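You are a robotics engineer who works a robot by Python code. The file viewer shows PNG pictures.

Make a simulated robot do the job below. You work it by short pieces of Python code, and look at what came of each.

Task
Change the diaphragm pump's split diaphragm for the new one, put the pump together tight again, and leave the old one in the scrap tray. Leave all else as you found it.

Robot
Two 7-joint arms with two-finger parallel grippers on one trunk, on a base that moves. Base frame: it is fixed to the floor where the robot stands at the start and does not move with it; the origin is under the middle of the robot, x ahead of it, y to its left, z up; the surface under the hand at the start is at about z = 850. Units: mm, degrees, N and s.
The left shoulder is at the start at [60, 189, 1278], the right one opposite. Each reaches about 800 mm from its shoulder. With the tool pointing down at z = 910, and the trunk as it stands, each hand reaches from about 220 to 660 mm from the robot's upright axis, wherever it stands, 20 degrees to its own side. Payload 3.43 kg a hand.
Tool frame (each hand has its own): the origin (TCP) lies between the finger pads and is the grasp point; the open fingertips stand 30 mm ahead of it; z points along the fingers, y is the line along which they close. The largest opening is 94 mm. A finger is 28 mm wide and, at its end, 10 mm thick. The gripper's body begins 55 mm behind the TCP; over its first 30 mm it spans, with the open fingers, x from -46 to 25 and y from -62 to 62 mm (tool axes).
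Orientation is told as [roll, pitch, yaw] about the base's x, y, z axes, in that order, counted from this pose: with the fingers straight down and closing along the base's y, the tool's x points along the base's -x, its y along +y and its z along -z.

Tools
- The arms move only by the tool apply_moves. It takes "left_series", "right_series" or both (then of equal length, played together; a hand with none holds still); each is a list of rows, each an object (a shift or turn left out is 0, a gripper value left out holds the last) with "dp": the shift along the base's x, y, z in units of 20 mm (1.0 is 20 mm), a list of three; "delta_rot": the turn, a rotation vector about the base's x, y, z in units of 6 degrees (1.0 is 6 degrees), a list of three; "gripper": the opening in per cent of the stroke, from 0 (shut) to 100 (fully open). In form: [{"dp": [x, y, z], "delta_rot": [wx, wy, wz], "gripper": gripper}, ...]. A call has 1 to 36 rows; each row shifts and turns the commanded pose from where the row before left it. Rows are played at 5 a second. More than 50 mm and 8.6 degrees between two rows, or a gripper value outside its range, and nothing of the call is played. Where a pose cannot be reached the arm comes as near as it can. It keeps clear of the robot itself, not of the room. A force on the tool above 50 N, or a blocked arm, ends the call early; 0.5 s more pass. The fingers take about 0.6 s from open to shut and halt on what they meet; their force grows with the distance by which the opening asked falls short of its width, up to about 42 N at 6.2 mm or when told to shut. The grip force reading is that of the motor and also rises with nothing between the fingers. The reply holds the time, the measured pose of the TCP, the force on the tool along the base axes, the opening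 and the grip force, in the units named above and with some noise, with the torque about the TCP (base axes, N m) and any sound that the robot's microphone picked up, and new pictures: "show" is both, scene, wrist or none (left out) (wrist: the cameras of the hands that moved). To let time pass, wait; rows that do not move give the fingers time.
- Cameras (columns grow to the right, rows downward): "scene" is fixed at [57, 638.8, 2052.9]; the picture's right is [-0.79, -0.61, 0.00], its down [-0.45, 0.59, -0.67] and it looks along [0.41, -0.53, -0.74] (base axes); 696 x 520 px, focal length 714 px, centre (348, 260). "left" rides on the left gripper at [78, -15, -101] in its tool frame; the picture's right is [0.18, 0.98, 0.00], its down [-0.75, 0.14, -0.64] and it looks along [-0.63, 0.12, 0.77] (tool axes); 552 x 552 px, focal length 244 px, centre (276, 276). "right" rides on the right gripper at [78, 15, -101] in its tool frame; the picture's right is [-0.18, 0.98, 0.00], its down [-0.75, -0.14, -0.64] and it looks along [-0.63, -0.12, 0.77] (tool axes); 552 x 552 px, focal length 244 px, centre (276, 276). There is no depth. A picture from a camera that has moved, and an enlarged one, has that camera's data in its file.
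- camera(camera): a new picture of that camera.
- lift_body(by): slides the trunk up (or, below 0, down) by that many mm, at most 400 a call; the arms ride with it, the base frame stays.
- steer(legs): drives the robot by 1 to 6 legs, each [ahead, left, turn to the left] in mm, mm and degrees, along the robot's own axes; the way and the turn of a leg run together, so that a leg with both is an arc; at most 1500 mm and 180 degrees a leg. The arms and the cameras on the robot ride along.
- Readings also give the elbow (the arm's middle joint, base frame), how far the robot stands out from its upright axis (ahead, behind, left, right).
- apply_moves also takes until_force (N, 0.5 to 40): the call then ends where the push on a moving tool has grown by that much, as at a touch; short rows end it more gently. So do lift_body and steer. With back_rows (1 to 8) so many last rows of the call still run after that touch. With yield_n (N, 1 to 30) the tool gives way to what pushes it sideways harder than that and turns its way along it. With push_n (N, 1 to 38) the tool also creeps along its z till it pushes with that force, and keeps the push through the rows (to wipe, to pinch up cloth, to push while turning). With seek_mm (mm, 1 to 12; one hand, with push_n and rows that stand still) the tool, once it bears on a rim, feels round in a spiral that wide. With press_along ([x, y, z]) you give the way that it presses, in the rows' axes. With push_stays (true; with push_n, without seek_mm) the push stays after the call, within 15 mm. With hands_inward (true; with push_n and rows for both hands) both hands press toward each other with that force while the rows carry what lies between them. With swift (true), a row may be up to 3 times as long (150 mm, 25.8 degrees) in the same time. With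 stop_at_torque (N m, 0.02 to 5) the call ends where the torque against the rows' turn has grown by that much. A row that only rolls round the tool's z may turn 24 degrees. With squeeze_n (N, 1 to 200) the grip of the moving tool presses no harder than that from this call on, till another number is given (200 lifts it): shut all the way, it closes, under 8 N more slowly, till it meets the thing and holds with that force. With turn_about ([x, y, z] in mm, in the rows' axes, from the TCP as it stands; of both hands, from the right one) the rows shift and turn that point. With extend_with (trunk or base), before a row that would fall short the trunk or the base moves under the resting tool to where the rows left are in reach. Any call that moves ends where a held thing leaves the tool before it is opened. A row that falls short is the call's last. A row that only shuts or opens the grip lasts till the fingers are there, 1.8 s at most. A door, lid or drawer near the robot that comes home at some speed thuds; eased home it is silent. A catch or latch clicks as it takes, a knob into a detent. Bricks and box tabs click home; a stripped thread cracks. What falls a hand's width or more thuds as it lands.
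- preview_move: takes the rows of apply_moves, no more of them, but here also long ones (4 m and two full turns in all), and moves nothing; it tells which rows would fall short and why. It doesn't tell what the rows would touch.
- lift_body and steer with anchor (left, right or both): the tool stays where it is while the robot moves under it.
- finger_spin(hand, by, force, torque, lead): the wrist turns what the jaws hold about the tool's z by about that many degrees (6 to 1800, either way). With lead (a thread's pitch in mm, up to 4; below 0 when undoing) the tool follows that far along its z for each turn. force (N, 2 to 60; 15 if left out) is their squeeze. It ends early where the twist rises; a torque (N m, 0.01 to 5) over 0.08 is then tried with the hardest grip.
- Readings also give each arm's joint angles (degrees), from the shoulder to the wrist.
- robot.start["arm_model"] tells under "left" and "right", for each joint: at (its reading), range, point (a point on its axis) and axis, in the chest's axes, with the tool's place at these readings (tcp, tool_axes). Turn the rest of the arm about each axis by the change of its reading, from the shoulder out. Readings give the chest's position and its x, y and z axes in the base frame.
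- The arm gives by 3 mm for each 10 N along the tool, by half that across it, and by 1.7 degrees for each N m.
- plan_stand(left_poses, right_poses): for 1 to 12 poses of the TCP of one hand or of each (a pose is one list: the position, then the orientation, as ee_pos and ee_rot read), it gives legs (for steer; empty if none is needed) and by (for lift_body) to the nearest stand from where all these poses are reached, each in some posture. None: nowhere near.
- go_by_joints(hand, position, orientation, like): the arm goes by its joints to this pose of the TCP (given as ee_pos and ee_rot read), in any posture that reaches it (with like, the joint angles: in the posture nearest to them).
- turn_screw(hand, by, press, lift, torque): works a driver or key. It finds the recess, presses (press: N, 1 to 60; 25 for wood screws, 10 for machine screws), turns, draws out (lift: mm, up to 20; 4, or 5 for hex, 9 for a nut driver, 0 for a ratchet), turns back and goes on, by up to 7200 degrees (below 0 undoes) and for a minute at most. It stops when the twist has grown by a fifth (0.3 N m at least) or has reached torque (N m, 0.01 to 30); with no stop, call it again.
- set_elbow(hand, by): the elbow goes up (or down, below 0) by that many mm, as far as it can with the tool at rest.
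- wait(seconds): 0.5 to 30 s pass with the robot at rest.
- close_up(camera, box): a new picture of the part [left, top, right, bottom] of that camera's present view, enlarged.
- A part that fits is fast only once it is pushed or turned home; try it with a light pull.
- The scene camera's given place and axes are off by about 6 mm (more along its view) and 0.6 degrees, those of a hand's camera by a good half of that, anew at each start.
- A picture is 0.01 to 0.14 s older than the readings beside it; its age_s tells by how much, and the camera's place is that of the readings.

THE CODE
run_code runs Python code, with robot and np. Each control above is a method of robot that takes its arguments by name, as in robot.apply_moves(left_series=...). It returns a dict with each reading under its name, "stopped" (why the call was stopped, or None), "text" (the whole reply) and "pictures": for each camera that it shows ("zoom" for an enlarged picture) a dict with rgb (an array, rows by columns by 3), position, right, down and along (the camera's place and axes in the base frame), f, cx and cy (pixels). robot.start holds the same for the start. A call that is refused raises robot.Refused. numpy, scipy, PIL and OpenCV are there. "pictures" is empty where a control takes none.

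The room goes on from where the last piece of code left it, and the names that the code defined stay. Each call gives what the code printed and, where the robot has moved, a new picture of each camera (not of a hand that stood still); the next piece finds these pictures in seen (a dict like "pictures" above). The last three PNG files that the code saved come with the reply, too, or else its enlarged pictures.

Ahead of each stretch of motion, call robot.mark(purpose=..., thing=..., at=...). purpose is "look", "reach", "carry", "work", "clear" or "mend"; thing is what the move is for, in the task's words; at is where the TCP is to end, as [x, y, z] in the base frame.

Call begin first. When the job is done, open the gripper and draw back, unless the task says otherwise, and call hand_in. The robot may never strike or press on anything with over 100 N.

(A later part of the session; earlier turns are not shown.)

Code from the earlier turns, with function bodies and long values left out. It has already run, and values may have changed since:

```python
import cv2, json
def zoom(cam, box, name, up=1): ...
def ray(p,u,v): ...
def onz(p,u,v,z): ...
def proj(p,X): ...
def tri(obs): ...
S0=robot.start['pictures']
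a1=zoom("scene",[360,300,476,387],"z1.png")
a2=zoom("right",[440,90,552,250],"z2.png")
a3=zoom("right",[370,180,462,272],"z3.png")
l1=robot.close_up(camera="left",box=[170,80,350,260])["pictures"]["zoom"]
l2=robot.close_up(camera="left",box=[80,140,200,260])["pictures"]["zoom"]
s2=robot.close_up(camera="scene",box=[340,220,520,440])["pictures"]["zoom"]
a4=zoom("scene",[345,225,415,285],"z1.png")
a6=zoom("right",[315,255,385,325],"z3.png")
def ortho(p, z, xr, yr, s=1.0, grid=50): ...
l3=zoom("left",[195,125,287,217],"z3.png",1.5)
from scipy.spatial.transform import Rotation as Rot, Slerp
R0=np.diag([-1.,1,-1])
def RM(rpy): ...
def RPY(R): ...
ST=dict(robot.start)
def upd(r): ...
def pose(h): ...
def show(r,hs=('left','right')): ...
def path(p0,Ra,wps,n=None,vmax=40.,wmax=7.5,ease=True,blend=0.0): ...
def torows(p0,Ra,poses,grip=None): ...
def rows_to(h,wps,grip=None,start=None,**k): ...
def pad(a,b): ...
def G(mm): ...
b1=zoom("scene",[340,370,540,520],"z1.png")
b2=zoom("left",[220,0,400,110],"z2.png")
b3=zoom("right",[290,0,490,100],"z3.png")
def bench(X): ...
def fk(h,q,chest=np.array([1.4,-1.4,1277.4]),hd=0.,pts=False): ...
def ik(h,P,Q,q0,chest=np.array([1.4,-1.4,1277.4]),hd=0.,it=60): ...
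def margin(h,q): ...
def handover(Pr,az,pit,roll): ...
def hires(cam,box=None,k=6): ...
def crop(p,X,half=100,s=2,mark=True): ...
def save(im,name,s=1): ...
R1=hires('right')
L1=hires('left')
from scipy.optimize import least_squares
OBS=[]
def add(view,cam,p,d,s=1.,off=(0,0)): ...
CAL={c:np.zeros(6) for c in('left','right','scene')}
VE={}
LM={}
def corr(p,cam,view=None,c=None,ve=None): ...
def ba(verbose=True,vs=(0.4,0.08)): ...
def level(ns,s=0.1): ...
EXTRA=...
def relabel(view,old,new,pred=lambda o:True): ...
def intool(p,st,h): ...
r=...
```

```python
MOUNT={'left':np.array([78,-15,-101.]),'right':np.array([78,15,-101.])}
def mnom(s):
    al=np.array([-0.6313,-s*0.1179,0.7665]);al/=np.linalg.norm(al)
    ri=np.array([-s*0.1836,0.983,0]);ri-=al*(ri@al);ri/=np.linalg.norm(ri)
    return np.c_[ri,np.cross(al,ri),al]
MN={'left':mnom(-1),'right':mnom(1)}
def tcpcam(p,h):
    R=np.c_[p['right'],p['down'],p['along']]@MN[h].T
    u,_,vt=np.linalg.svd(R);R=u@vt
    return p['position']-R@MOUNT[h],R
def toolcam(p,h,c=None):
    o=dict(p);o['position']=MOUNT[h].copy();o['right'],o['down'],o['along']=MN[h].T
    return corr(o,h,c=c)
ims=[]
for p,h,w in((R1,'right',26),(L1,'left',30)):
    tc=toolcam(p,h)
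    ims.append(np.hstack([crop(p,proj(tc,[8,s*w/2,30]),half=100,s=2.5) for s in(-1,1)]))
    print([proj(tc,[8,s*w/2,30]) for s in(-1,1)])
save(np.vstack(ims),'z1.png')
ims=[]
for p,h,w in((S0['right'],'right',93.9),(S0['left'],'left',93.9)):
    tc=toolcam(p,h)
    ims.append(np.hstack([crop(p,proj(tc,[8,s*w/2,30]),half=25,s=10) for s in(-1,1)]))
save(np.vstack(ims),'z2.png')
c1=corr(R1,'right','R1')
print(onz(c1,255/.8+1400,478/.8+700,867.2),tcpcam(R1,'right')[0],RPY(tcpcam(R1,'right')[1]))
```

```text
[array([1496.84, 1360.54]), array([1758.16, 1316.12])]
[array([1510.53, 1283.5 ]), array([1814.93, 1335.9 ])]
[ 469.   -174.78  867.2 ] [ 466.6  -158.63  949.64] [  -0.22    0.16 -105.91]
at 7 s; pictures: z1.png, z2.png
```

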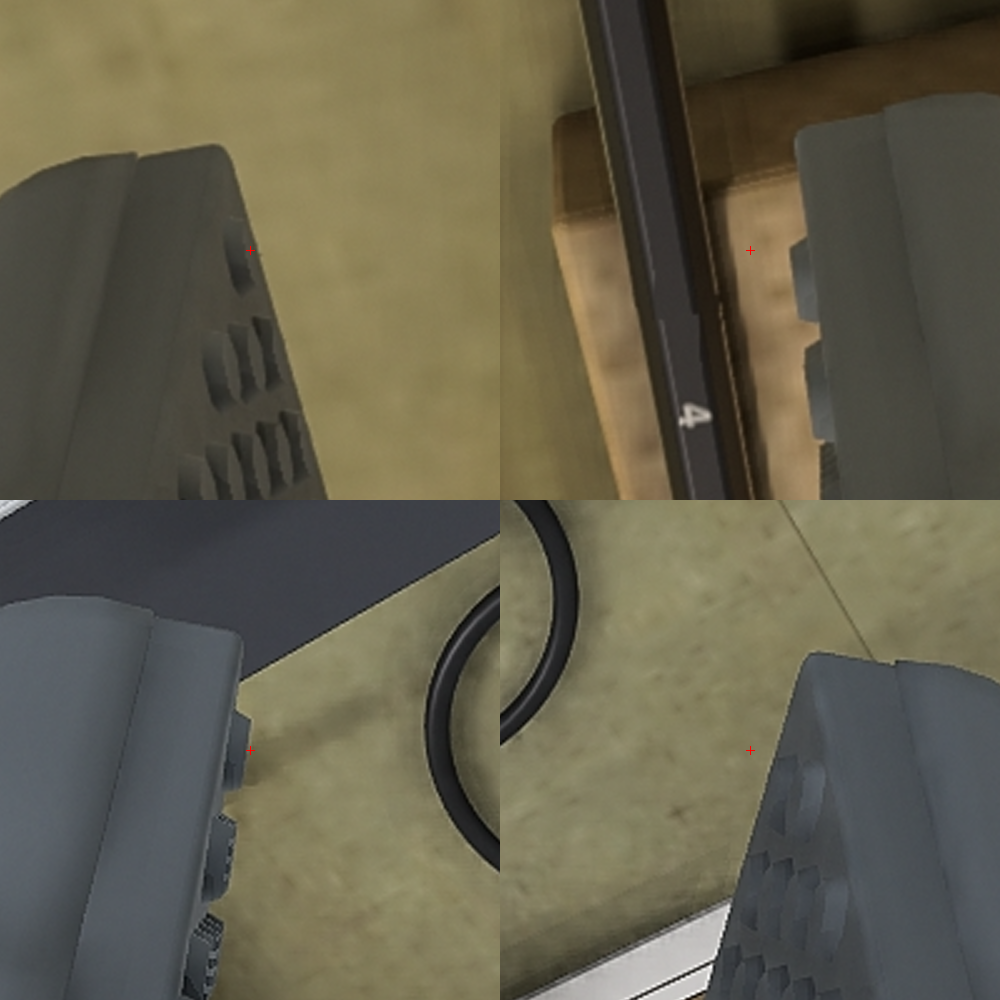

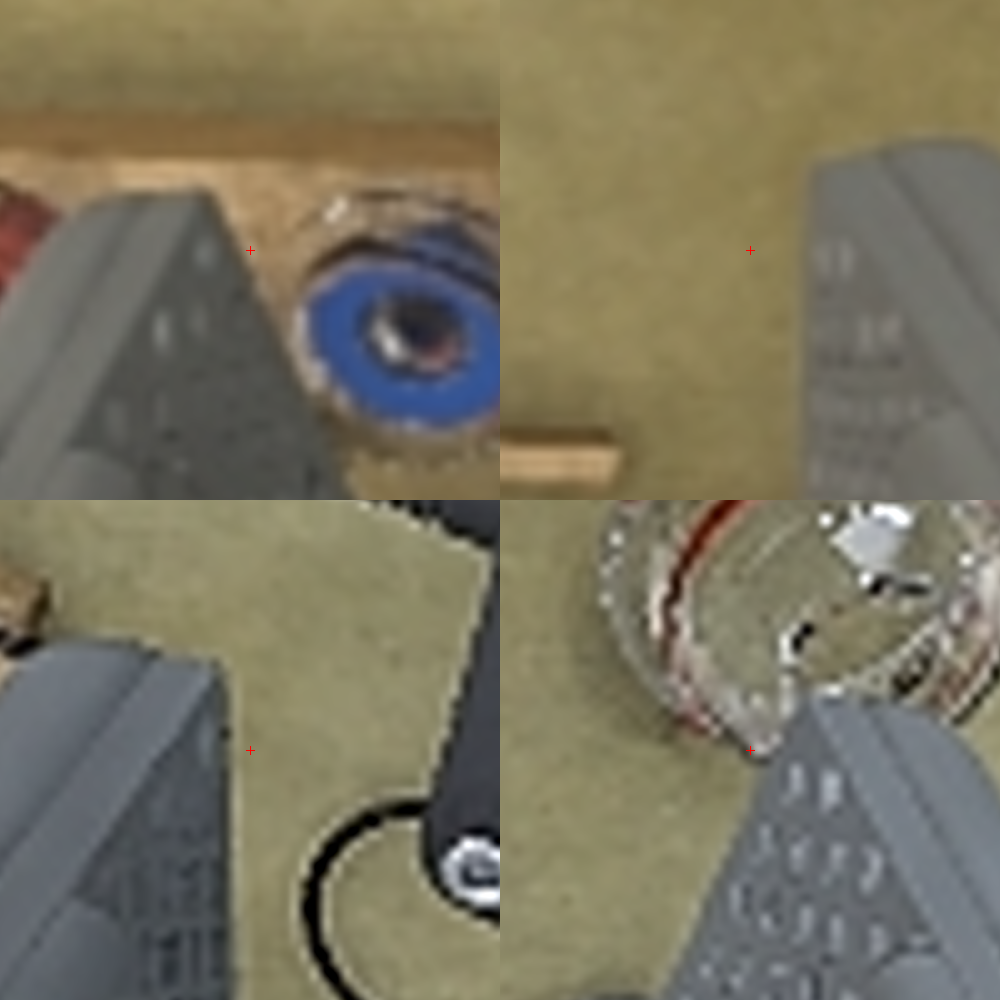

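```python
FO=[]
def addf(p,h,w,sgn,u,v):
    FO.append((h,w,sgn,(u-p['cx'])/p['f'],(v-p['cy'])/p['f'],max(2.0/p['f'],0.001) if p['f']>500 else 0.5/p['f']))
for p,h,w,s,pts in((R1,'right',26,2.5,[(225,146),(297,129)]),(L1,'left',30,2.5,[(240,132),(309,154)]),(S0['right'],'right',93.9,10,[(207,193),(312,160)]),(S0['left'],'left',93.9,10,[(218,160),(303,197)])):
    tc=toolcam(p,h)
    for sg,(a,b) in zip((-1,1),pts):
        u,v=proj(tc,[8,sg*w/2,30]);addf(p,h,w,sg,u+(a-250)/s,v+(b-250)/s)
def fres(L,C):
    fc=L['FC'];out=[(fc[0]-13.5)/0.7,(fc[1]-1)/1,(fc[2]-29.7)/0.7]
    for h,w,sg,a,b,s in FO:
        c=C[0 if h=='left' else 1]
        d=MN[h].T@(np.array([fc[0],sg*(w/2+fc[1]),fc[2]])-MOUNT[h])-c[:3]
        d=Rot.from_rotvec(-np.radians(c[3:])).apply(d)
        out+=[(d[0]/d[2]-a)/s,(d[1]/d[2]-b)/s]
    return np.array(out)
LM['FC']=np.array([13.5,1,29.7]);PAR=['FC']
import inspect
EXTRA.append(fres)
def ba(verbose=True,vs=(0.4,0.08),only=None):
    names=sorted({o[3] for o in OBS});views=sorted({o[0] for o in OBS if o[1]!='scene'});cams=['left','right','scene']
    names=[n for n in names if len({o[0] for o in OBS if o[3]==n})>1 or n in LM]+PAR
    for n in names:
        if n not in LM: LM[n]=tri([(corr(o[2],o[1]),o[4],o[5]) for o in OBS if o[3]==n])[0]
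    x0=np.r_[np.concatenate([CAL[c] for c in cams]),np.concatenate([VE.get(v,np.zeros(6)) for v in views]),np.concatenate([LM[n] for n in names])]
    ob=[o for o in OBS if o[3] in names]
    ci=np.array([cams.index(o[1]) for o in ob]);vi=np.array([views.index(o[0]) if o[0] in views else len(views) for o in ob]);ni=np.array([names.index(o[3]) for o in ob])
    M=np.array([np.c_[o[2]['right'],o[2]['down'],o[2]['along']] for o in ob]);Pp=np.array([o[2]['position'] for o in ob])
    uv=np.array([[(o[4]-o[2]['cx'])/o[2]['f'],(o[5]-o[2]['cy'])/o[2]['f']] for o in ob]);sg=np.array([max(0.8/o[2]['f'],0.0003 if o[1]=='scene' else 0.0007) for o in ob])
    nv=len(views)
    def f(x):
        C=x[:18].reshape(3,6);V=np.vstack([x[18:18+6*nv].reshape(nv,6),np.zeros(6)]);X=x[18+6*nv:].reshape(-1,3)
        c=C[ci]+V[vi]
        d=np.einsum('nij,ni->nj',M,X[ni]-Pp)-c[:,:3]
        d=Rot.from_rotvec(-np.radians(c[:,3:])).apply(d)
        r=((d[:,:2]/d[:,2:]-uv)/sg[:,None]).ravel()
        pr=np.r_[(C[:2]/np.array([2.5,2.5,3,.35,.35,.35])).ravel(),C[2]/np.array([6,6,12,.6,.6,.6]),(V[:-1]/np.array([vs[0]]*3+[vs[1]]*3)).ravel()]
        L={n:X[i] for i,n in enumerate(names)}
        ex=[np.atleast_1d(e(L,C)) for e in EXTRA]
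        return np.concatenate([r,pr]+ex)
    s=least_squares(f,x0,loss='soft_l1',f_scale=2)
    x=s.x
    for i,c in enumerate(cams): CAL[c]=x[6*i:6*i+6]
    for i,v in enumerate(views): VE[v]=x[18+6*i:24+6*i]
    for i,n in enumerate(names): LM[n]=x[18+6*nv+3*i:21+6*nv+3*i]
    sd=np.sqrt(np.diag(np.linalg.pinv(s.jac.T@s.jac)))
    r=s.fun[:2*len(ob)].reshape(-1,2)
    if verbose:
        print('rms',np.sqrt((r**2).mean()),'cost',s.cost)
        for o,e in zip(ob,r):
            if np.abs(e).max()>3: print('  big',o[0],o[3],e)
        for i,c in enumerate(cams): print(c,CAL[c],'+-',sd[6*i:6*i+6])
        for v in views: print(' ',v,VE[v])
        for i,n in enumerate(names):
            if only is None or n in only: print(n,LM[n],'+-',sd[18+6*nv+3*i:21+6*nv+3*i].round(1))
ba();print(fres(LM,[CAL['left'],CAL['right']]))
c1=corr(R1,'right','R1')
print(onz(c1,255/.8+1400,478/.8+700,LM['tip'][2]-2))
```

```text
rms 0.38707655713116135 cost 23.23954757185043
left [ 1.55  2.96  5.08  0.03 -0.06 -0.25] +- [0.29 0.7  0.88 0.11 0.11 0.11]
right [-0.06  0.56  5.17  0.07 -0.15 -0.14] +- [0.3  0.72 0.81 0.12 0.1  0.1 ]
scene [  1.4    3.13 -11.12  -0.27   0.74  -0.19] +- [2.28 2.66 2.97 0.1  0.1  0.12]
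  L0 [ 0.23 -0.06  0.05  0.01  0.05  0.07]
  L1 [-0.43 -0.06 -0.04  0.01 -0.11 -0.05]
  R0 [ 0.2  -0.02 -0.1  -0.    0.05  0.01]
  R1 [ 0.57  0.02 -0.01  0.01  0.02 -0.04]
Bfl [443.89  21.04 859.99] +- [0.6 0.6 1.1]
Bfr [419.2  -88.17 860.01] +- [0.5 0.5 1.1]
Bnl [344.26  43.26 859.99] +- [0.6 0.6 1.1]
Bnr [319.74 -66.14 859.99] +- [0.5 0.5 1.1]
D0 [ 623.35 -318.47  853.04] +- [0.8 0.7 1.2]
D1 [ 595.92 -243.37  853.04] +- [0.6 0.6 1.2]
D3 [ 698.44 -290.97  853.04] +- [1.  0.8 1.2]
D4 [ 660.85 -304.7   853.05] +- [0.8 0.7 1.2]
D5 [ 620.24 -234.32  853.03] +- [0.7 0.6 1.2]
K0 [ 549.05 -174.44  889.76] +- [0.5 0.5 1.1]
K1 [ 541.98 -205.67  889.76] +- [0.5 0.6 1.1]
K2 [ 535.09 -236.9   889.76] +- [0.5 0.6 1.1]
K3 [ 528.07 -268.15  889.76] +- [0.6 0.5 1.1]
Sfl [ 430.07    7.74 1022.5 ] +- [0.5 0.5 1.1]
Snl [ 351.87   25.05 1022.5 ] +- [0.5 0.5 1.1]
Snr [ 334.52  -53.17 1022.5 ] +- [0.4 0.4 1.1]
T0 [ 367.39 -155.16  861.79] +- [0.5 0.5 1.1]
T1 [ 359.43 -190.42  861.8 ] +- [0.5 0.5 1.1]
T2 [ 351.63 -225.56  861.8 ] +- [0.5 0.5 1.1]
T3 [ 343.61 -260.6   861.79] +- [0.5 0.6 1.1]
T4 [ 335.88 -295.89  861.79] +- [0.6 0.6 1.1]
four [ 465.44 -185.44  868.44] +- [0.5 0.5 1.2]
tip [ 478.19 -139.97  866.88] +- [0.5 0.5 1.2]
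FC [13.93  0.88 29.53] +- [0.5 0.1 0.7]
[ 0.61 -0.12 -0.25 -0.68 -0.21 -0.03  0.42 -0.5   0.45  0.16 -0.25  0.34 -1.67 -0.48  1.    0.38  0.96  0.48 -1.06]
[ 468.07 -174.52  864.88]
at 7 s; pictures: none, as the robot has not moved
```

```python
def cur(h):
    """tool pose in the frame of the pictures"""
    return tcpcam(robot.camera(camera=h)['pictures'][h],h)
def go(h,wps,grip=None,tail=(),show_=True,n=None,vmax=40.,wmax=7.5,ease=True,blend=0.,**k):
    rows=rows_to(h,wps,grip=grip,start=cur(h),n=n,vmax=vmax,wmax=wmax,ease=ease,blend=blend)+list(tail)
    r=upd(robot.apply_moves(**{h+'_series':rows},**k))
    if show_:
        show(r,(h,));P,R=cur(h);print('   cam-tcp',P,RPY(R))
    return r
Z=lambda g=None:({'dp':[0,0,0]} if g is None else {'dp':[0,0,0],'gripper':g})
KEYGRIP=np.array([473.2,-156.7,889.])
r=go('right',[((473.2,-156.7,915),[0,0,-105.9]),(KEYGRIP,[0,0,-105.9])],vmax=20,tail=[Z(0)],blend=0.5)
R2=hires('right',[184,92,368,276]);save(R2,'z1.png',0.9)
```

```text
t 8.7 stopped: None
  right [473.2, -154.2, 889.8] [-0.1, 0.0, -105.9] F [-0.1, -0.1, 0.8] T [0.03, -0.01, 0.03] w 3.3 gf 42.2 j [-4.7, 59.5, 23.5, 79.4, -0.4, 17.6, 111.0]
   cam-tcp [ 473.08 -156.21  888.99] [  -0.02   -0.13 -105.92]
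at 9 s; pictures: scene, right, z1.png
```

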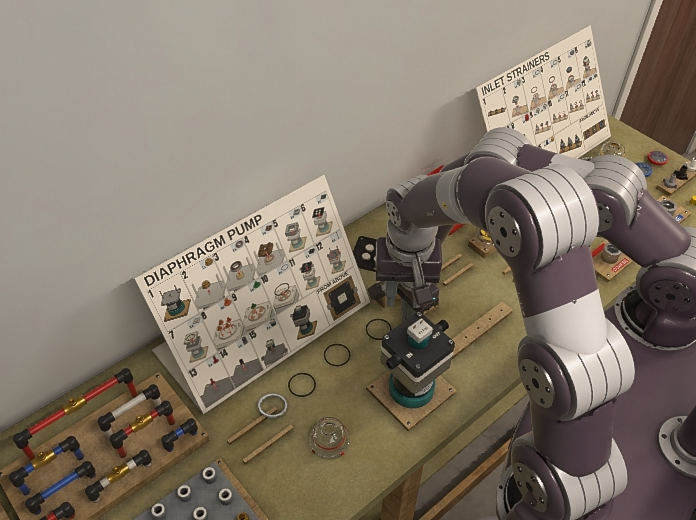

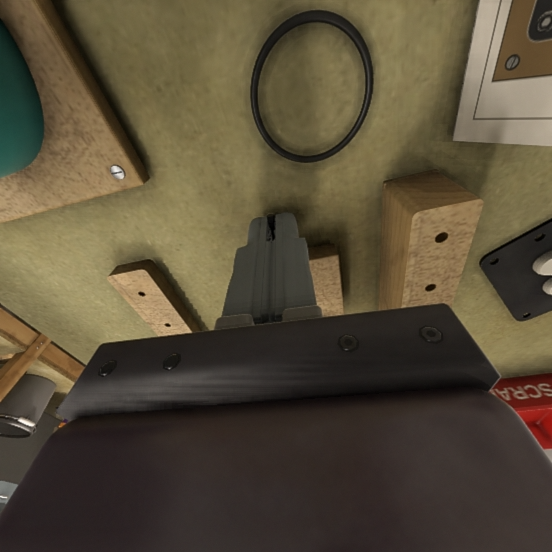

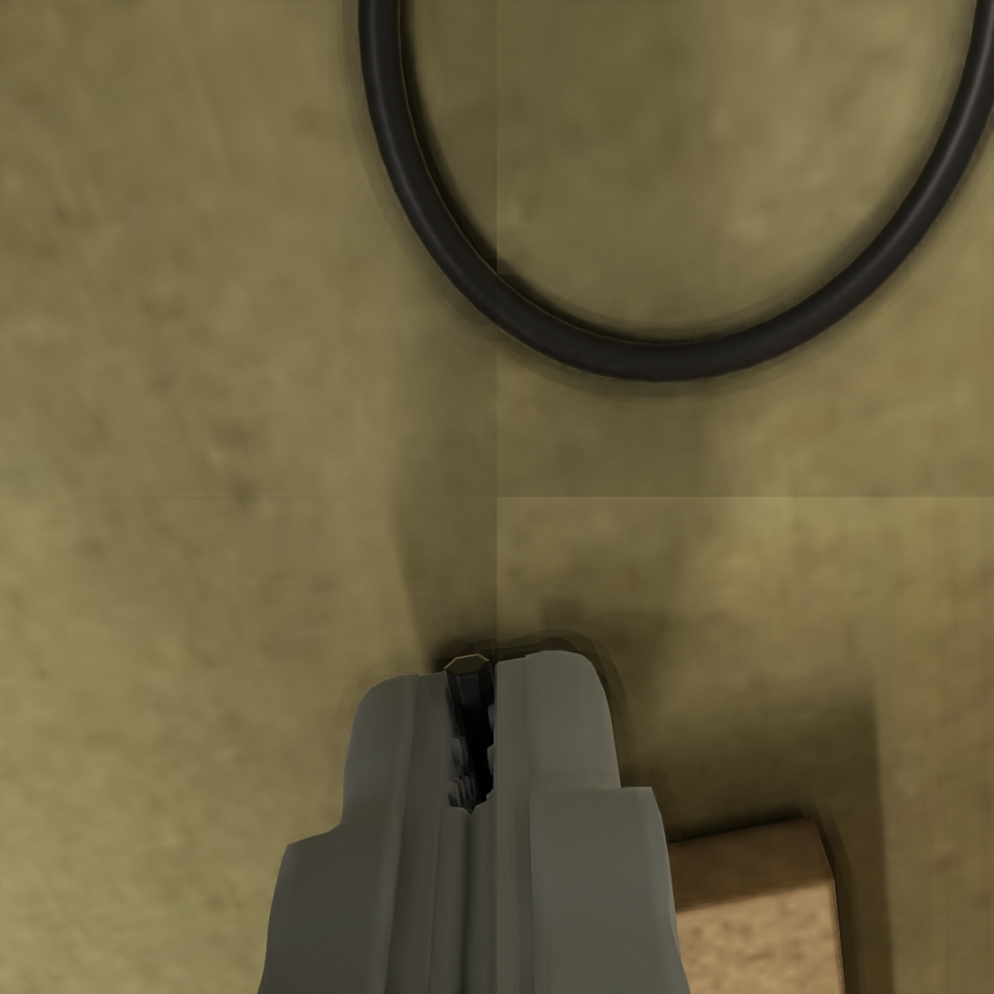

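```python
def RAP(az,pit,roll): return Rot.from_euler('ZYZ',[az,-pit,roll],degrees=True).as_matrix()@R0
PUMP=(LM['Sfl']+LM['Snr'])/2;PUMP[2]=0
PYAW=np.degrees(np.arctan2(*(LM['Sfl']-LM['Snl'])[1::-1]));print(PUMP,PYAW)
ux=np.array([np.cos(np.radians(PYAW)),np.sin(np.radians(PYAW)),0]);uy=np.array([-ux[1],ux[0],0]);uz=np.array([0,0,1.])
def dpump(X):
    d=X-PUMP;a=np.array([d@ux,d@uy,d[2]])
    def box(lo,hi): return np.linalg.norm(np.maximum(0,np.maximum(np.array(lo)-a,a-np.array(hi))))
    return min(box((-47,-47,850),(47,47,1023)),box((-11,-72,995),(11,72,1019)),box((-19,-19,1000),(19,19,1065)))
HO=(np.array([425,-175,1045.]),RAP(35,88,12))
wps=[((473,-158,925),RAP(4,0,-110)),((472,-175,985),RAP(4,8,-85)),((460,-190,1030),RAP(6,45,-30)),HO]
P,R=cur('right');ps=path(P,R,wps,blend=1.0)
for q,Q in ps: print(q,'cam',q+Q@MOUNT['right'],round(dpump(q+Q@MOUNT['right'])),'body',round(min(dpump(q+Q@np.array([x,y,-70])) for x in(-46,25) for y in(-62,62))))
Rr=HO[1];zl=Rr[:,0];xl=Rr[:,1];Rl=np.c_[xl,np.cross(zl,xl),zl];Pl=HO[0]+Rr[:,2]*22-zl*79
LPRE=Pl-zl*60
print(Pl,LPRE,RPY(Rl))
A=torows(P,R,ps)
B=[Z()]*(len(A)-7)+rows_to('left',[(LPRE,Rl)],start=cur('left'),n=9)
A,B=pad(A,B);print(len(A))
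print(robot.preview_move(left_series=B,right_series=A)['text'])
```

```text
[382.3  -22.71   0.  ] -12.482299523538853
[ 473.03 -157.34  909.9 ] cam [ 508.95  -86.39 1010.82] 90 body 37
[ 472.84 -160.73  931.98] cam [ 502.07  -87.49 1033.43] 85 body 44
[ 472.57 -165.24  950.56] cam [ 488.74  -88.65 1052.45] 77 body 50
[ 472.29 -169.99  967.3 ] cam [ 475.07  -91.65 1069.11] 74 body 59
[ 471.75 -173.92  980.98] cam [ 461.03  -95.48 1082.18] 75 body 71
[ 470.75 -176.52  989.53] cam [ 445.38  -95.93 1086.34] 71 body 77
[ 469.45 -178.18  994.55] cam [ 429.56  -96.9  1085.72] 65 body 83
[ 468.14 -179.82  999.47] cam [ 414.16  -99.51 1084.  ] 60 body 91
[ 466.83 -181.46 1004.38] cam [ 399.43 -103.78 1081.41] 61 body 93
[ 465.52 -183.1  1009.3 ] cam [ 385.59 -109.67 1078.07] 61 body 87
[ 464.21 -184.74 1014.21] cam [ 372.84 -117.11 1074.11] 59 body 82
[ 462.9  -186.38 1019.13] cam [ 361.36 -126.   1069.68] 61 body 80
[ 461.59 -188.01 1024.04] cam [ 351.33 -136.22 1064.92] 65 body 79
[ 459.86 -189.05 1028.31] cam [ 342.46 -147.04 1059.35] 71 body 79
[ 457.17 -188.73 1031.1 ] cam [ 334.5  -155.46 1049.96] 75 body 74
[ 453.7 -187.3 1032.7] cam [ 327.66 -163.07 1038.7 ] 80 body 67
[ 450.18 -185.79 1034.21] cam [ 322.68 -171.31 1027.52] 88 body 61
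[ 446.66 -184.28 1035.72] cam [ 319.65 -180.09 1016.69] 97 body 58
[ 443.14 -182.77 1037.23] cam [ 318.56 -189.25 1006.43] 105 body 58
[ 439.62 -181.26 1038.74] cam [ 319.36 -198.61  996.92] 114 body 59
[ 436.09 -179.75 1040.25] cam [ 322.   -207.99  988.34] 122 body 63
[ 432.57 -178.25 1041.75] cam [ 326.35 -217.23  980.86] 131 body 68
[ 429.05 -176.74 1043.26] cam [ 332.31 -226.13  974.63] 139 body 75
[ 426.41 -175.6  1044.4 ] cam [ 337.73 -232.5   970.84] 144 body 80
[ 425. -175. 1045.] cam [ 340.93 -235.75  969.16] 147 body 83
[ 435.8  -147.39 1121.46] [ 430.32 -135.99 1180.11] [ -2.04 -11.99 -54.57]
27
left hand would fall short: row 26, 27 (row 26: the arm would meet the other arm; short by 13.0 mm and 1.0 degrees; no clear posture reaches the last pose from here; it does with the base -71.0 mm ahead and -71.0 to the left; with extend_with the robot looks for a place from which the rows are in reach)
right hand would fall short: row 11, 12, 13, 14, 15, 16, 17, 18, 19, 20, 21, 22, 23, 24 (row 11: joint 3 at its end (1 is at the shoulder); short by 4.0 mm and 6.0 degrees; another posture of the arm reaches the last pose; with extend_with the robot looks for a place from which the rows are in reach)
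at 9 s; pictures: scene
```

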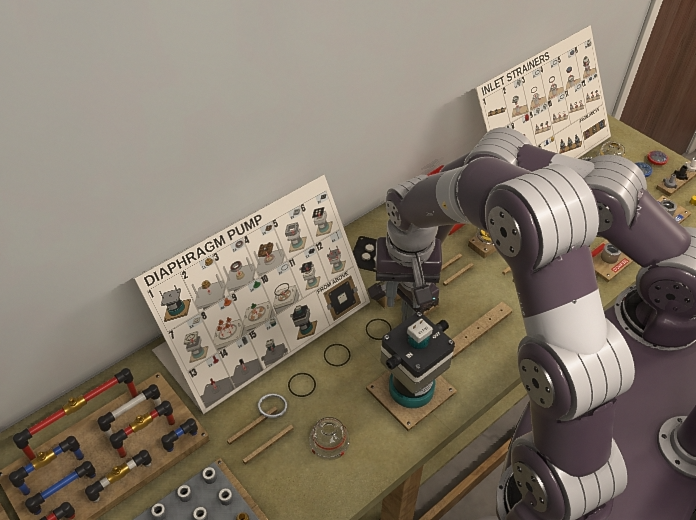

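```python
def smooth(t): t=np.clip(t,0,1);return t*t*(3-2*t)
def tip_path(P0,HOp,az1,pit1,roll1,yaw0,N=30):
    w=[]
    for t in np.linspace(0,1,N+1)[1:]:
        pos=P0+(HOp-P0)*np.array([smooth((t-.15)/.85),smooth((t-.1)/.6),1-(1-min(1,t/0.75))**2])
        a0=np.degrees(np.arctan2(pos[1]+188.5,pos[0]-61))
        pit=pit1*np.clip((t-.22)/.78,0,1)
        az=a0+(az1-a0)*smooth((pit-35)/(pit1-35))
        s=np.clip((t-.1)/.85,0,1)
        roll=(yaw0-a0)*(1-s)+roll1*s
        w.append((pos,RAP(az,pit,roll)))
    return w
P,R=cur('right')
HO=(np.array([430,-170,1045.]),RAP(38,88,12))
wps=tip_path(P,HO[0],38,88,12,-105.9)
ps=path(P,R,wps,vmax=25,wmax=7.8)
print(len(ps),min(dpump(q+Q@MOUNT['right']) for q,Q in ps),min(dpump(q+Q@np.array([x,y,-70])) for x in(-46,25) for y in(-62,62) for q,Q in ps))
Rr=HO[1];zl=Rr[:,0];xl=Rr[:,1];Rl=np.c_[xl,np.cross(zl,xl),zl];Pl=HO[0]+Rr[:,2]*22-zl*79
LPRE=Pl-zl*55
A=torows(P,R,ps)
B=[Z()]*(len(A)-7)+rows_to('left',[(LPRE,Rl)],start=cur('left'),n=9)
A,B=pad(A,B);print(len(A))
B2=B+rows_to('left',[(Pl,Rl)],start=(LPRE,Rl),n=3);A2,B2=pad(A,B2)
print(robot.preview_move(left_series=B2,right_series=A2)['text'])
```

```text
26 56.983115300478524 36.485217134253375
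28
every row is in reach
at 9 s; pictures: scene
```

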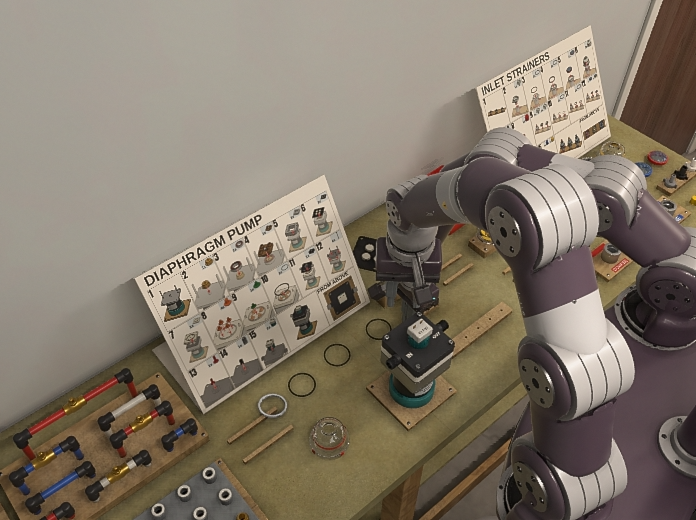

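```python
robot.mark(purpose='carry',thing='hex key',at=HO[0].tolist())
r=upd(robot.apply_moves(left_series=B,right_series=A));show(r)
for h in('left','right'):
    P,R=cur(h);print(h,P,RPY(R))
print(LPRE,RPY(Rl),RPY(HO[1]))
L2=hires('left',[184,92,368,368]);R3=hires('right',[184,184,368,368])
save(L2,'z1.png',0.7);save(R3,'z2.png',0.8)
```

```text
t 15.4 stopped: None
  left [431.6, -131.3, 1175.3] [-2.1, -12.0, -51.7] F [-0.6, 0.4, -0.2] T [0.02, 0.03, 0.02] w 30.0 gf 0.0 j [-38.7, 32.1, 6.9, 88.2, 7.1, 41.6, -18.0]
  right [430.1, -169.3, 1045.9] [-78.8, -78.2, 117.0] F [0.3, 0.3, -0.6] T [0.01, 0.01, 0.01] w 3.3 gf 42.6 j [26.7, 42.2, 60.2, 89.4, -64.7, -92.8, -22.5]
left [ 431.97 -130.85 1176.28] [ -2.16 -12.08 -51.65]
right [ 430.41 -168.59 1045.46] [-78.78 -78.24 116.95]
[ 433.78 -131.69 1175.22] [ -2.04 -11.99 -51.57] [-80.47 -77.84 118.68]
at 15 s; pictures: scene, right, left, z1.png, z2.png
```

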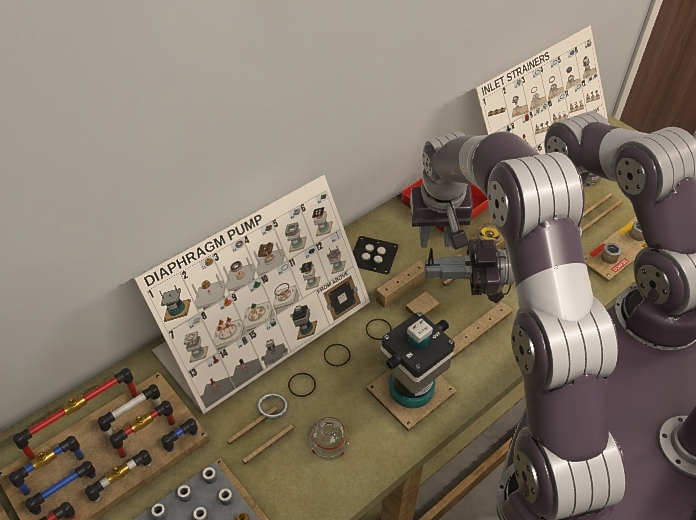

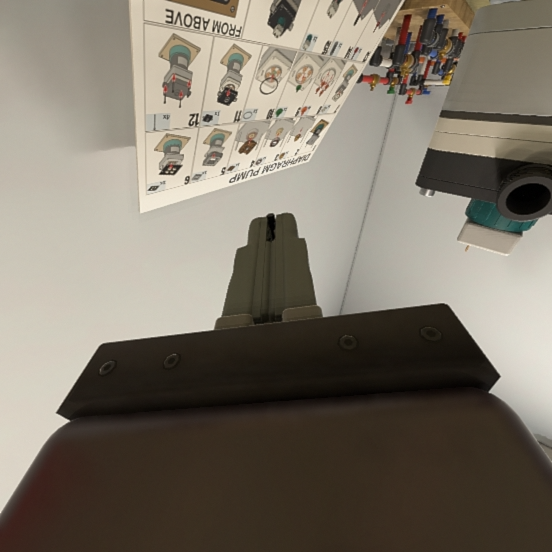

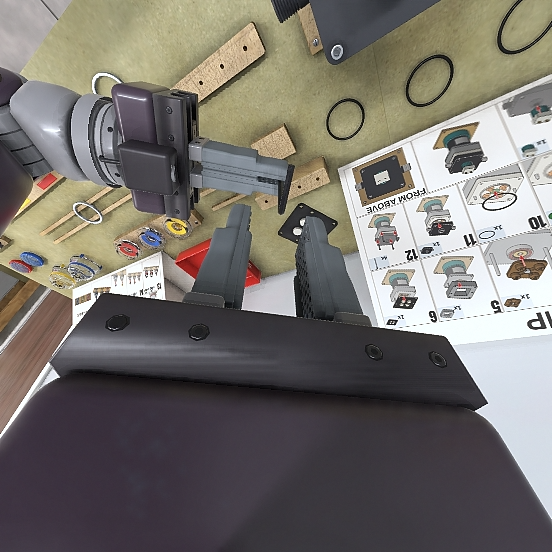

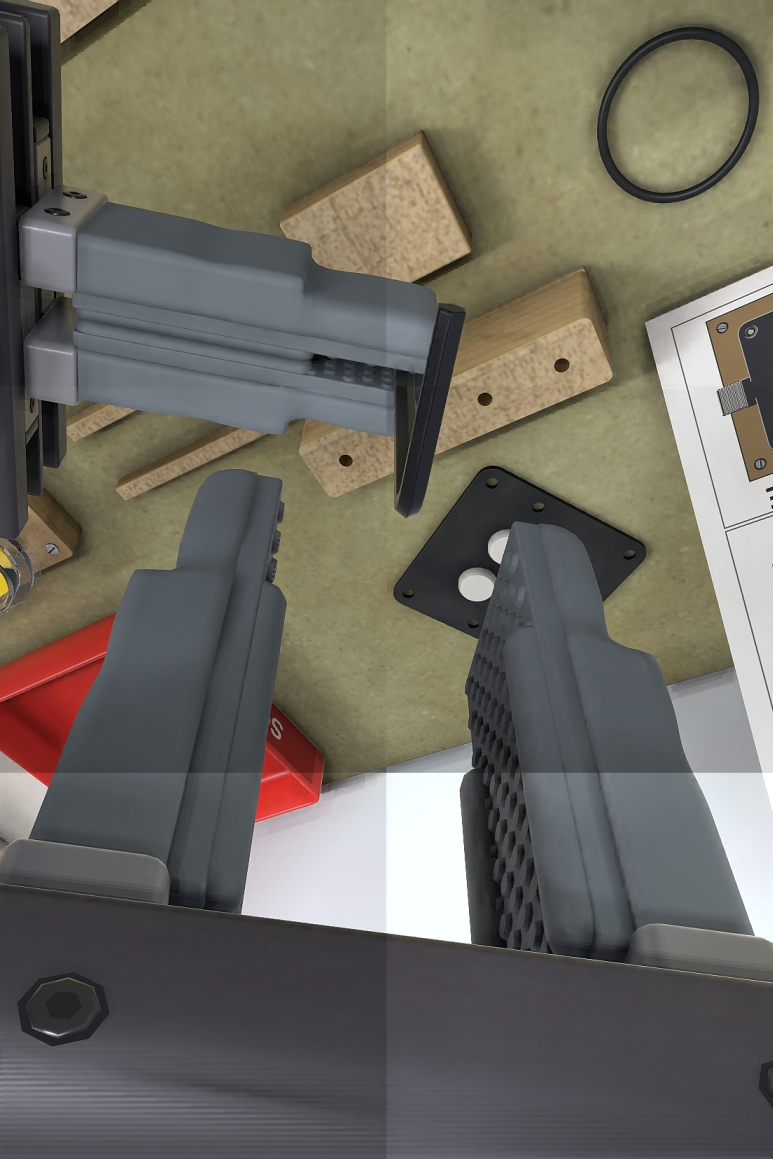

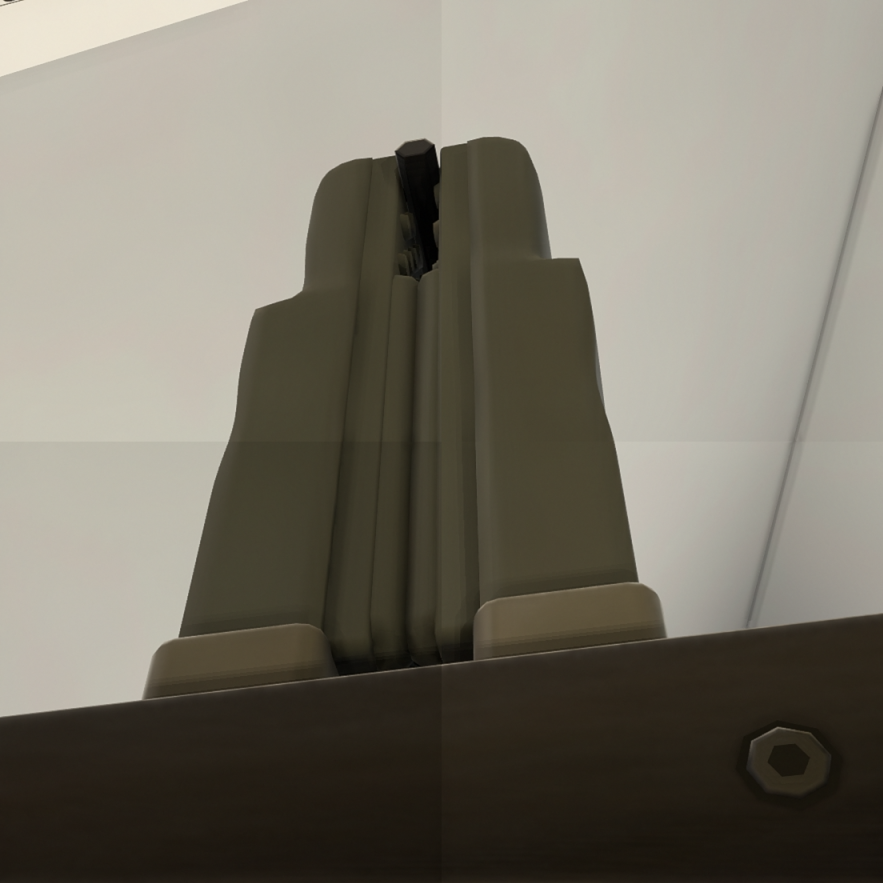

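```python
cl2=corr(l2,'left','L0');k=1/1.5
A1=onz(cl2,640*k,374*k,867);A0=onz(cl2,420*k,284*k,867);S1=onz(cl2,376*k,394*k,867);S0_=onz(cl2,386*k,300*k,867)
d=(LM['tip']-A0);d[2]=0;d/=np.linalg.norm(d)
KTIP0=LM['tip'].copy();KTIP0[2]=867;KD0=d.copy()
Lk=(KTIP0-S1)@d;print('long',Lk,(KTIP0-S0_)@d,'short',np.linalg.norm(S1-(KTIP0-d*Lk)),np.degrees(np.arctan2(d[0],d[1])))
Pg,Rg=tcpcam(R2,'right')
tip_t=Rg.T@(KTIP0-Pg);d_t=Rg.T@d;print('in right tool: tip',tip_t,'dir',d_t)
tc=toolcam(R2,'right');o,dd=ray(tc,467/.9,665/.9);print('tip seen',o+dd*(22-o[2])/dd[2])
tc=toolcam(R3,'right');o,dd=ray(tc,415/.8,148/.8);print('tip seen',o+dd*(22-o[2])/dd[2])
Pr,Rr=cur('right')
cL=corr(L2,'left');im=L2['rgb'].copy()
tipw=Pr+Rr@np.array([tip_t[0],0,22]);bend=tipw-Rr[:,0]*Lk;st=bend+Rr[:,1]*31.5
for a,b in((tipw,bend),(bend,st)):
    cv2.line(im,tuple((proj(cL,a)*16).astype(int)),tuple((proj(cL,b)*16).astype(int)),(255,0,0),1,cv2.LINE_AA,4)
im=np.clip(255*(im/255.)**0.6,0,255).astype(np.uint8)
save(im[400:780,480:760],'z1.png',2.6)
sc=robot.close_up(camera='scene',box=[380,200,496,287])['pictures']['zoom']
cS=corr(sc,'scene');im=sc['rgb'].copy()
for a,b in((tipw,bend),(bend,st)):
    cv2.line(im,tuple((proj(cS,a)*16).astype(int)),tuple((proj(cS,b)*16).astype(int)),(255,0,0),1,cv2.LINE_AA,4)
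save(im,'z2.png',1.5)
```

```text
long 92.38312768765906 92.72309796078022 short 33.18671579844289 15.465716592428135
in right tool: tip [17.07  0.46 21.95] dir [ 1.   -0.01 -0.  ]
tip seen [17.89  0.33 22.  ]
tip seen [18.07  0.36 22.  ]
at 15 s; pictures: z1.png, z2.png
```

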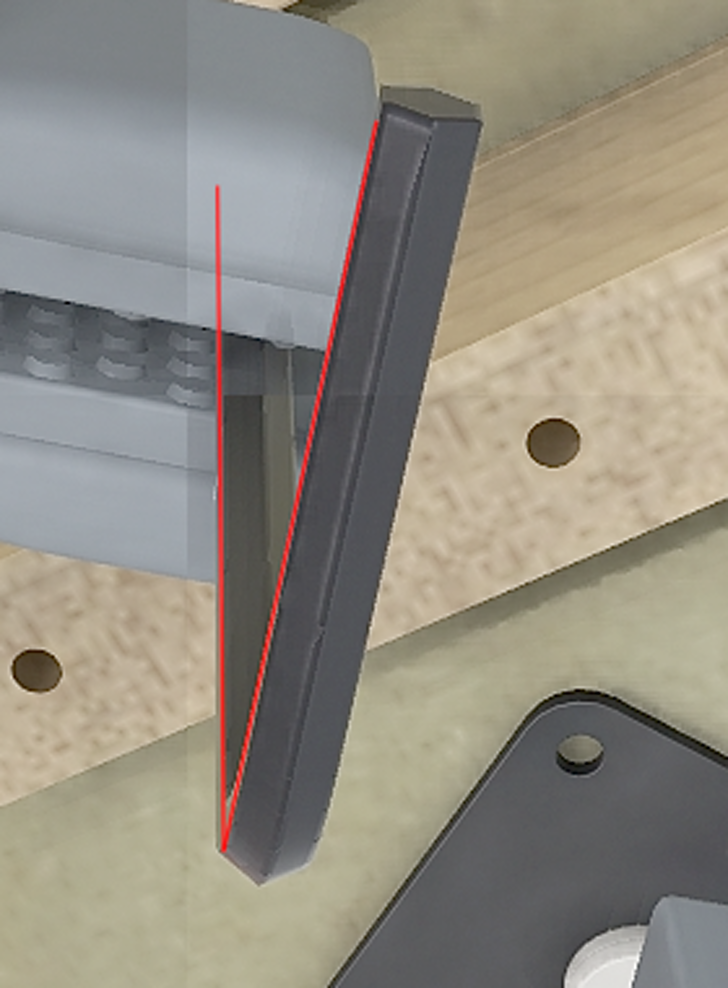

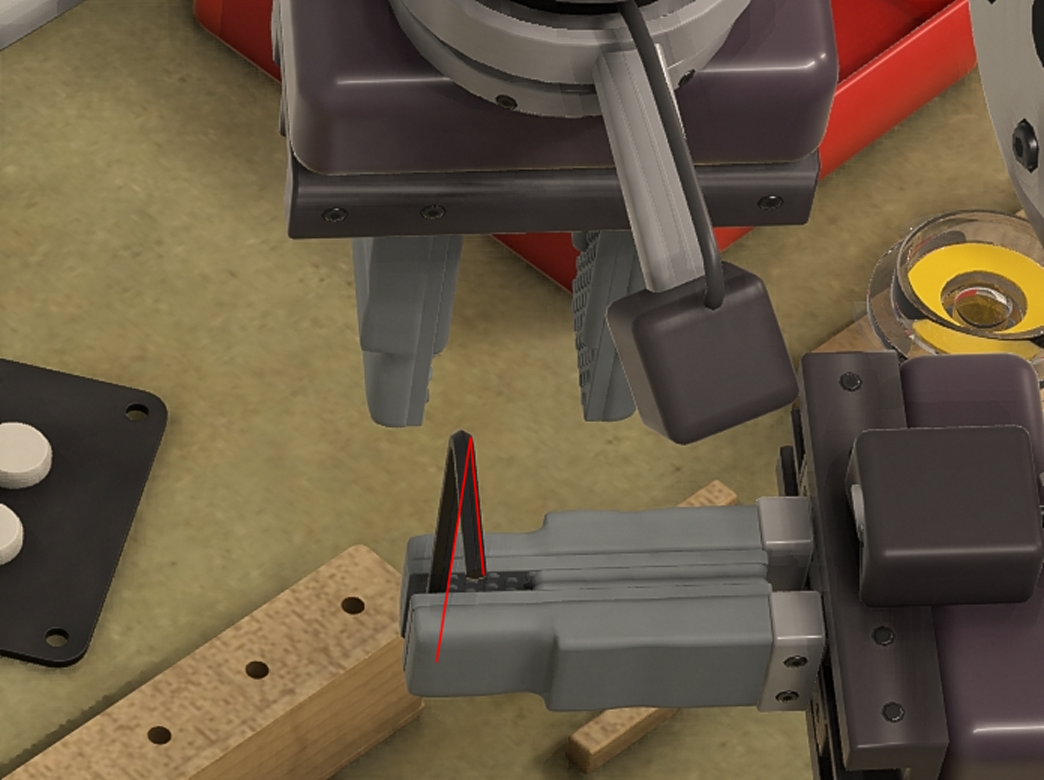

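```python
Pl0,Rl0=cur('left')
tipw=Pr+Rr@np.array([17.0,0.2,24]);bend=tipw-Rr[:,0]*Lk;st=bend+Rr[:,1]*33
f=lambda X:((proj(cL,X)-(480,400))*2.6).round()
print('short tip',f(st),'bend',f(bend),'long',[f(bend+Rr[:,0]*s) for s in(20,40,60)])
g=lambda X:(proj(cS,X)*1.5).round()
print('scene: short tip',g(st),'bend',g(bend),'long',g(bend+Rr[:,0]*55))
zl=Rr[:,0];xl=Rr[:,1];Rl=np.c_[xl,np.cross(zl,xl),zl]
Pl=bend+zl*11
print(Pl,RPY(Rl),Rl0.T@(Pl-Pl0))
robot.mark(purpose='reach',thing='hex key',at=Pl.tolist())
r=go('left',[(Pl-zl*35,Rl),(Pl,Rl)],vmax=18,grip=G(16),blend=0.5)
L3=hires('left',[230,140,322,324]);save(L3,'z1.png',0.9)
sc=robot.close_up(camera='scene',box=[380,200,496,287])['pictures']['zoom'];save(sc,'z2.png',1.5)
tc=toolcam(L3,'left');print([(proj(tc,X)*.9).round() for X in([0,0,40],[0,0,50],[33,0,-11],[14,0,-11])])
```

```text
short tip [435.  85.] bend [267. 854.] long [array([262., 667.]), array([257., 508.]), array([253., 372.])]
scene: short tip [473. 582.] bend [460. 438.] long [440. 575.]
[ 443.25 -141.99 1107.49] [ -2.32 -11.54 -51.59] [-0.99  4.59 70.44]
t 16.9 stopped: None
  left [443.4, -142.6, 1106.8] [-2.0, -11.2, -51.7] F [-0.3, 0.4, -0.1] T [0.02, -0.01, -0.02] w 15.9 gf 0.1 j [-39.0, 40.8, 9.6, 83.8, 7.8, 35.5, -18.8]
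   cam-tcp [ 444.89 -141.87 1107.85] [ -2.13 -11.18 -51.74]
[array([241., 455.]), array([242., 416.]), array([320., 388.]), array([268., 605.])]
at 17 s; pictures: scene, left, z1.png, z2.png
```

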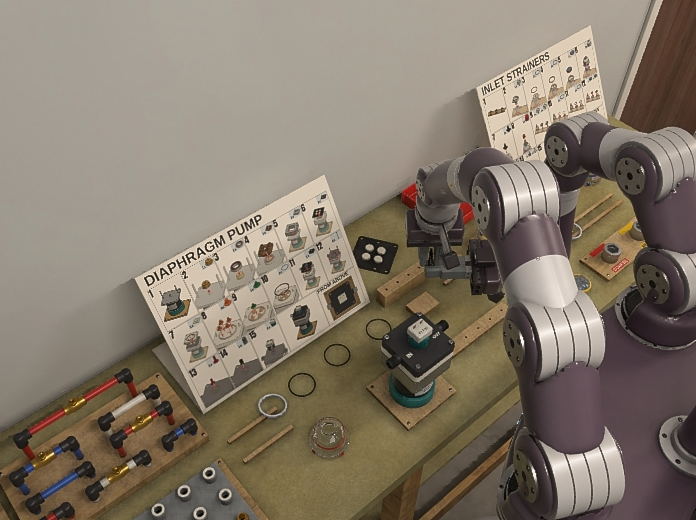

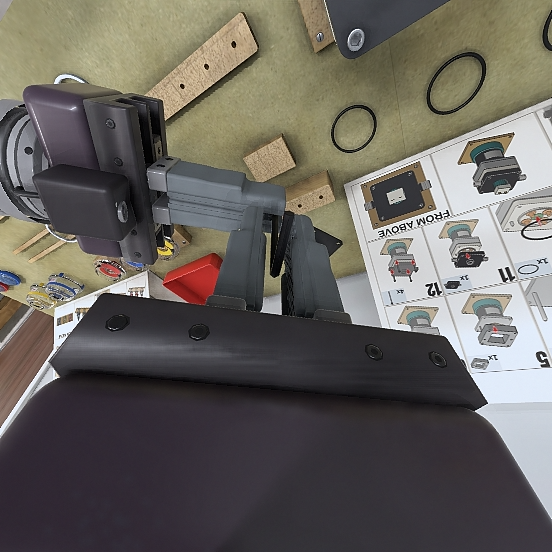

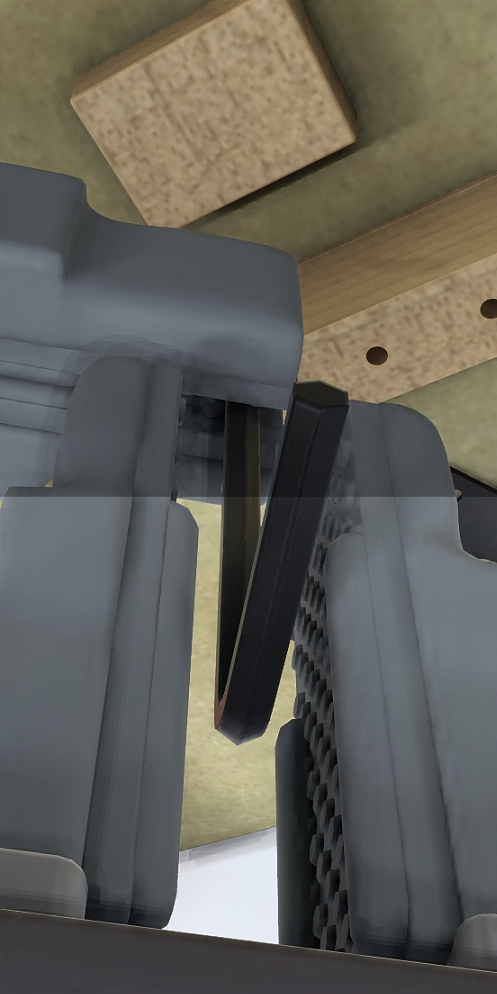

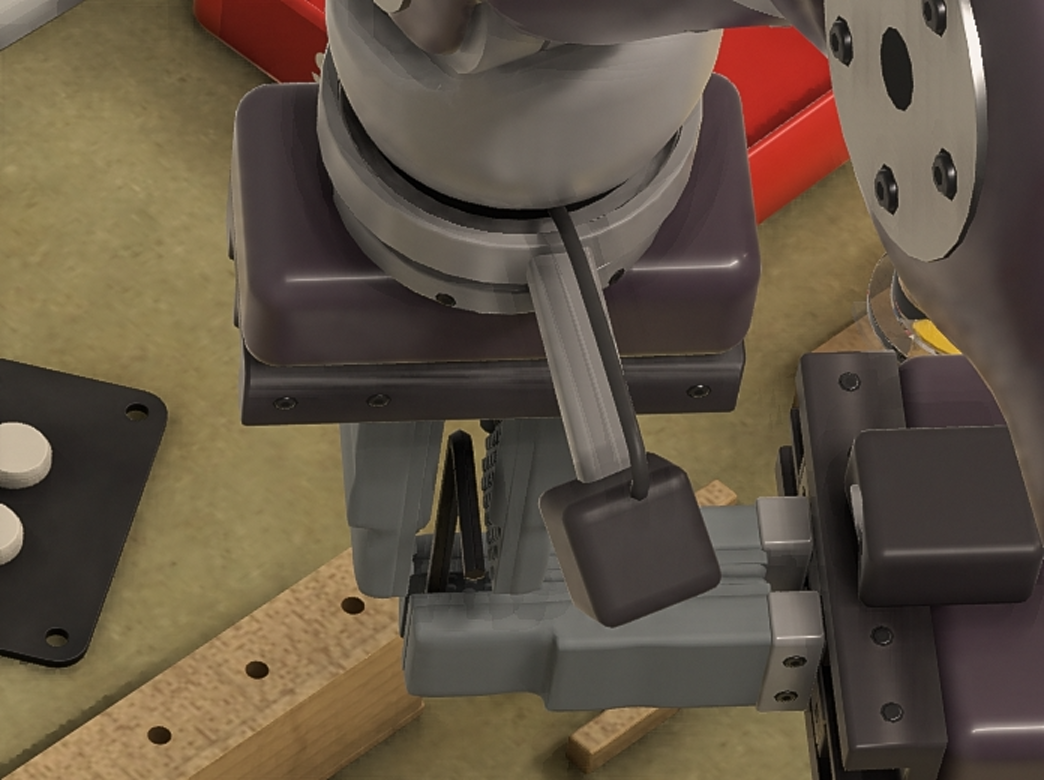

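```python
r=upd(robot.wait(seconds=0.5));show(r)
for h in('left','right'):
    P,R=cur(h);print(h,P,RPY(R))
L3=hires('left',[230,140,322,324]);tc=toolcam(L3,'left');im=np.clip(255*(L3['rgb']/255.)**0.6,0,255).astype(np.uint8)
for a,b in(([0,0,60],[0,0,-11]),([0,0,-11],[33,0,-11])):
    cv2.line(im,tuple((proj(tc,a)*16).astype(int)),tuple((proj(tc,b)*16).astype(int)),(255,0,0),1,cv2.LINE_AA,4)
save(im[380:860,150:450],'z1.png',2)
```

```text
t 17.4 stopped: None
  left [443.3, -142.5, 1106.9] [-2.0, -11.2, -51.7] F [-0.2, 0.1, 0.7] T [-0.03, -0.01, 0.03] w 15.9 gf 0.0 j [-39.0, 40.7, 9.6, 83.8, 7.8, 35.5, -18.8]
  right [430.1, -169.5, 1045.9] [-78.8, -78.2, 116.9] F [-0.7, 0.0, 0.7] T [0.01, 0.0, 0.01] w 3.3 gf 42.1 j [26.8, 42.2, 60.3, 89.4, -64.7, -92.8, -22.5]
left [ 444.81 -141.8  1107.99] [ -2.12 -11.2  -51.75]
right [ 430.34 -168.82 1045.45] [-78.76 -78.24 116.92]
at 17 s; pictures: scene, z1.png
```

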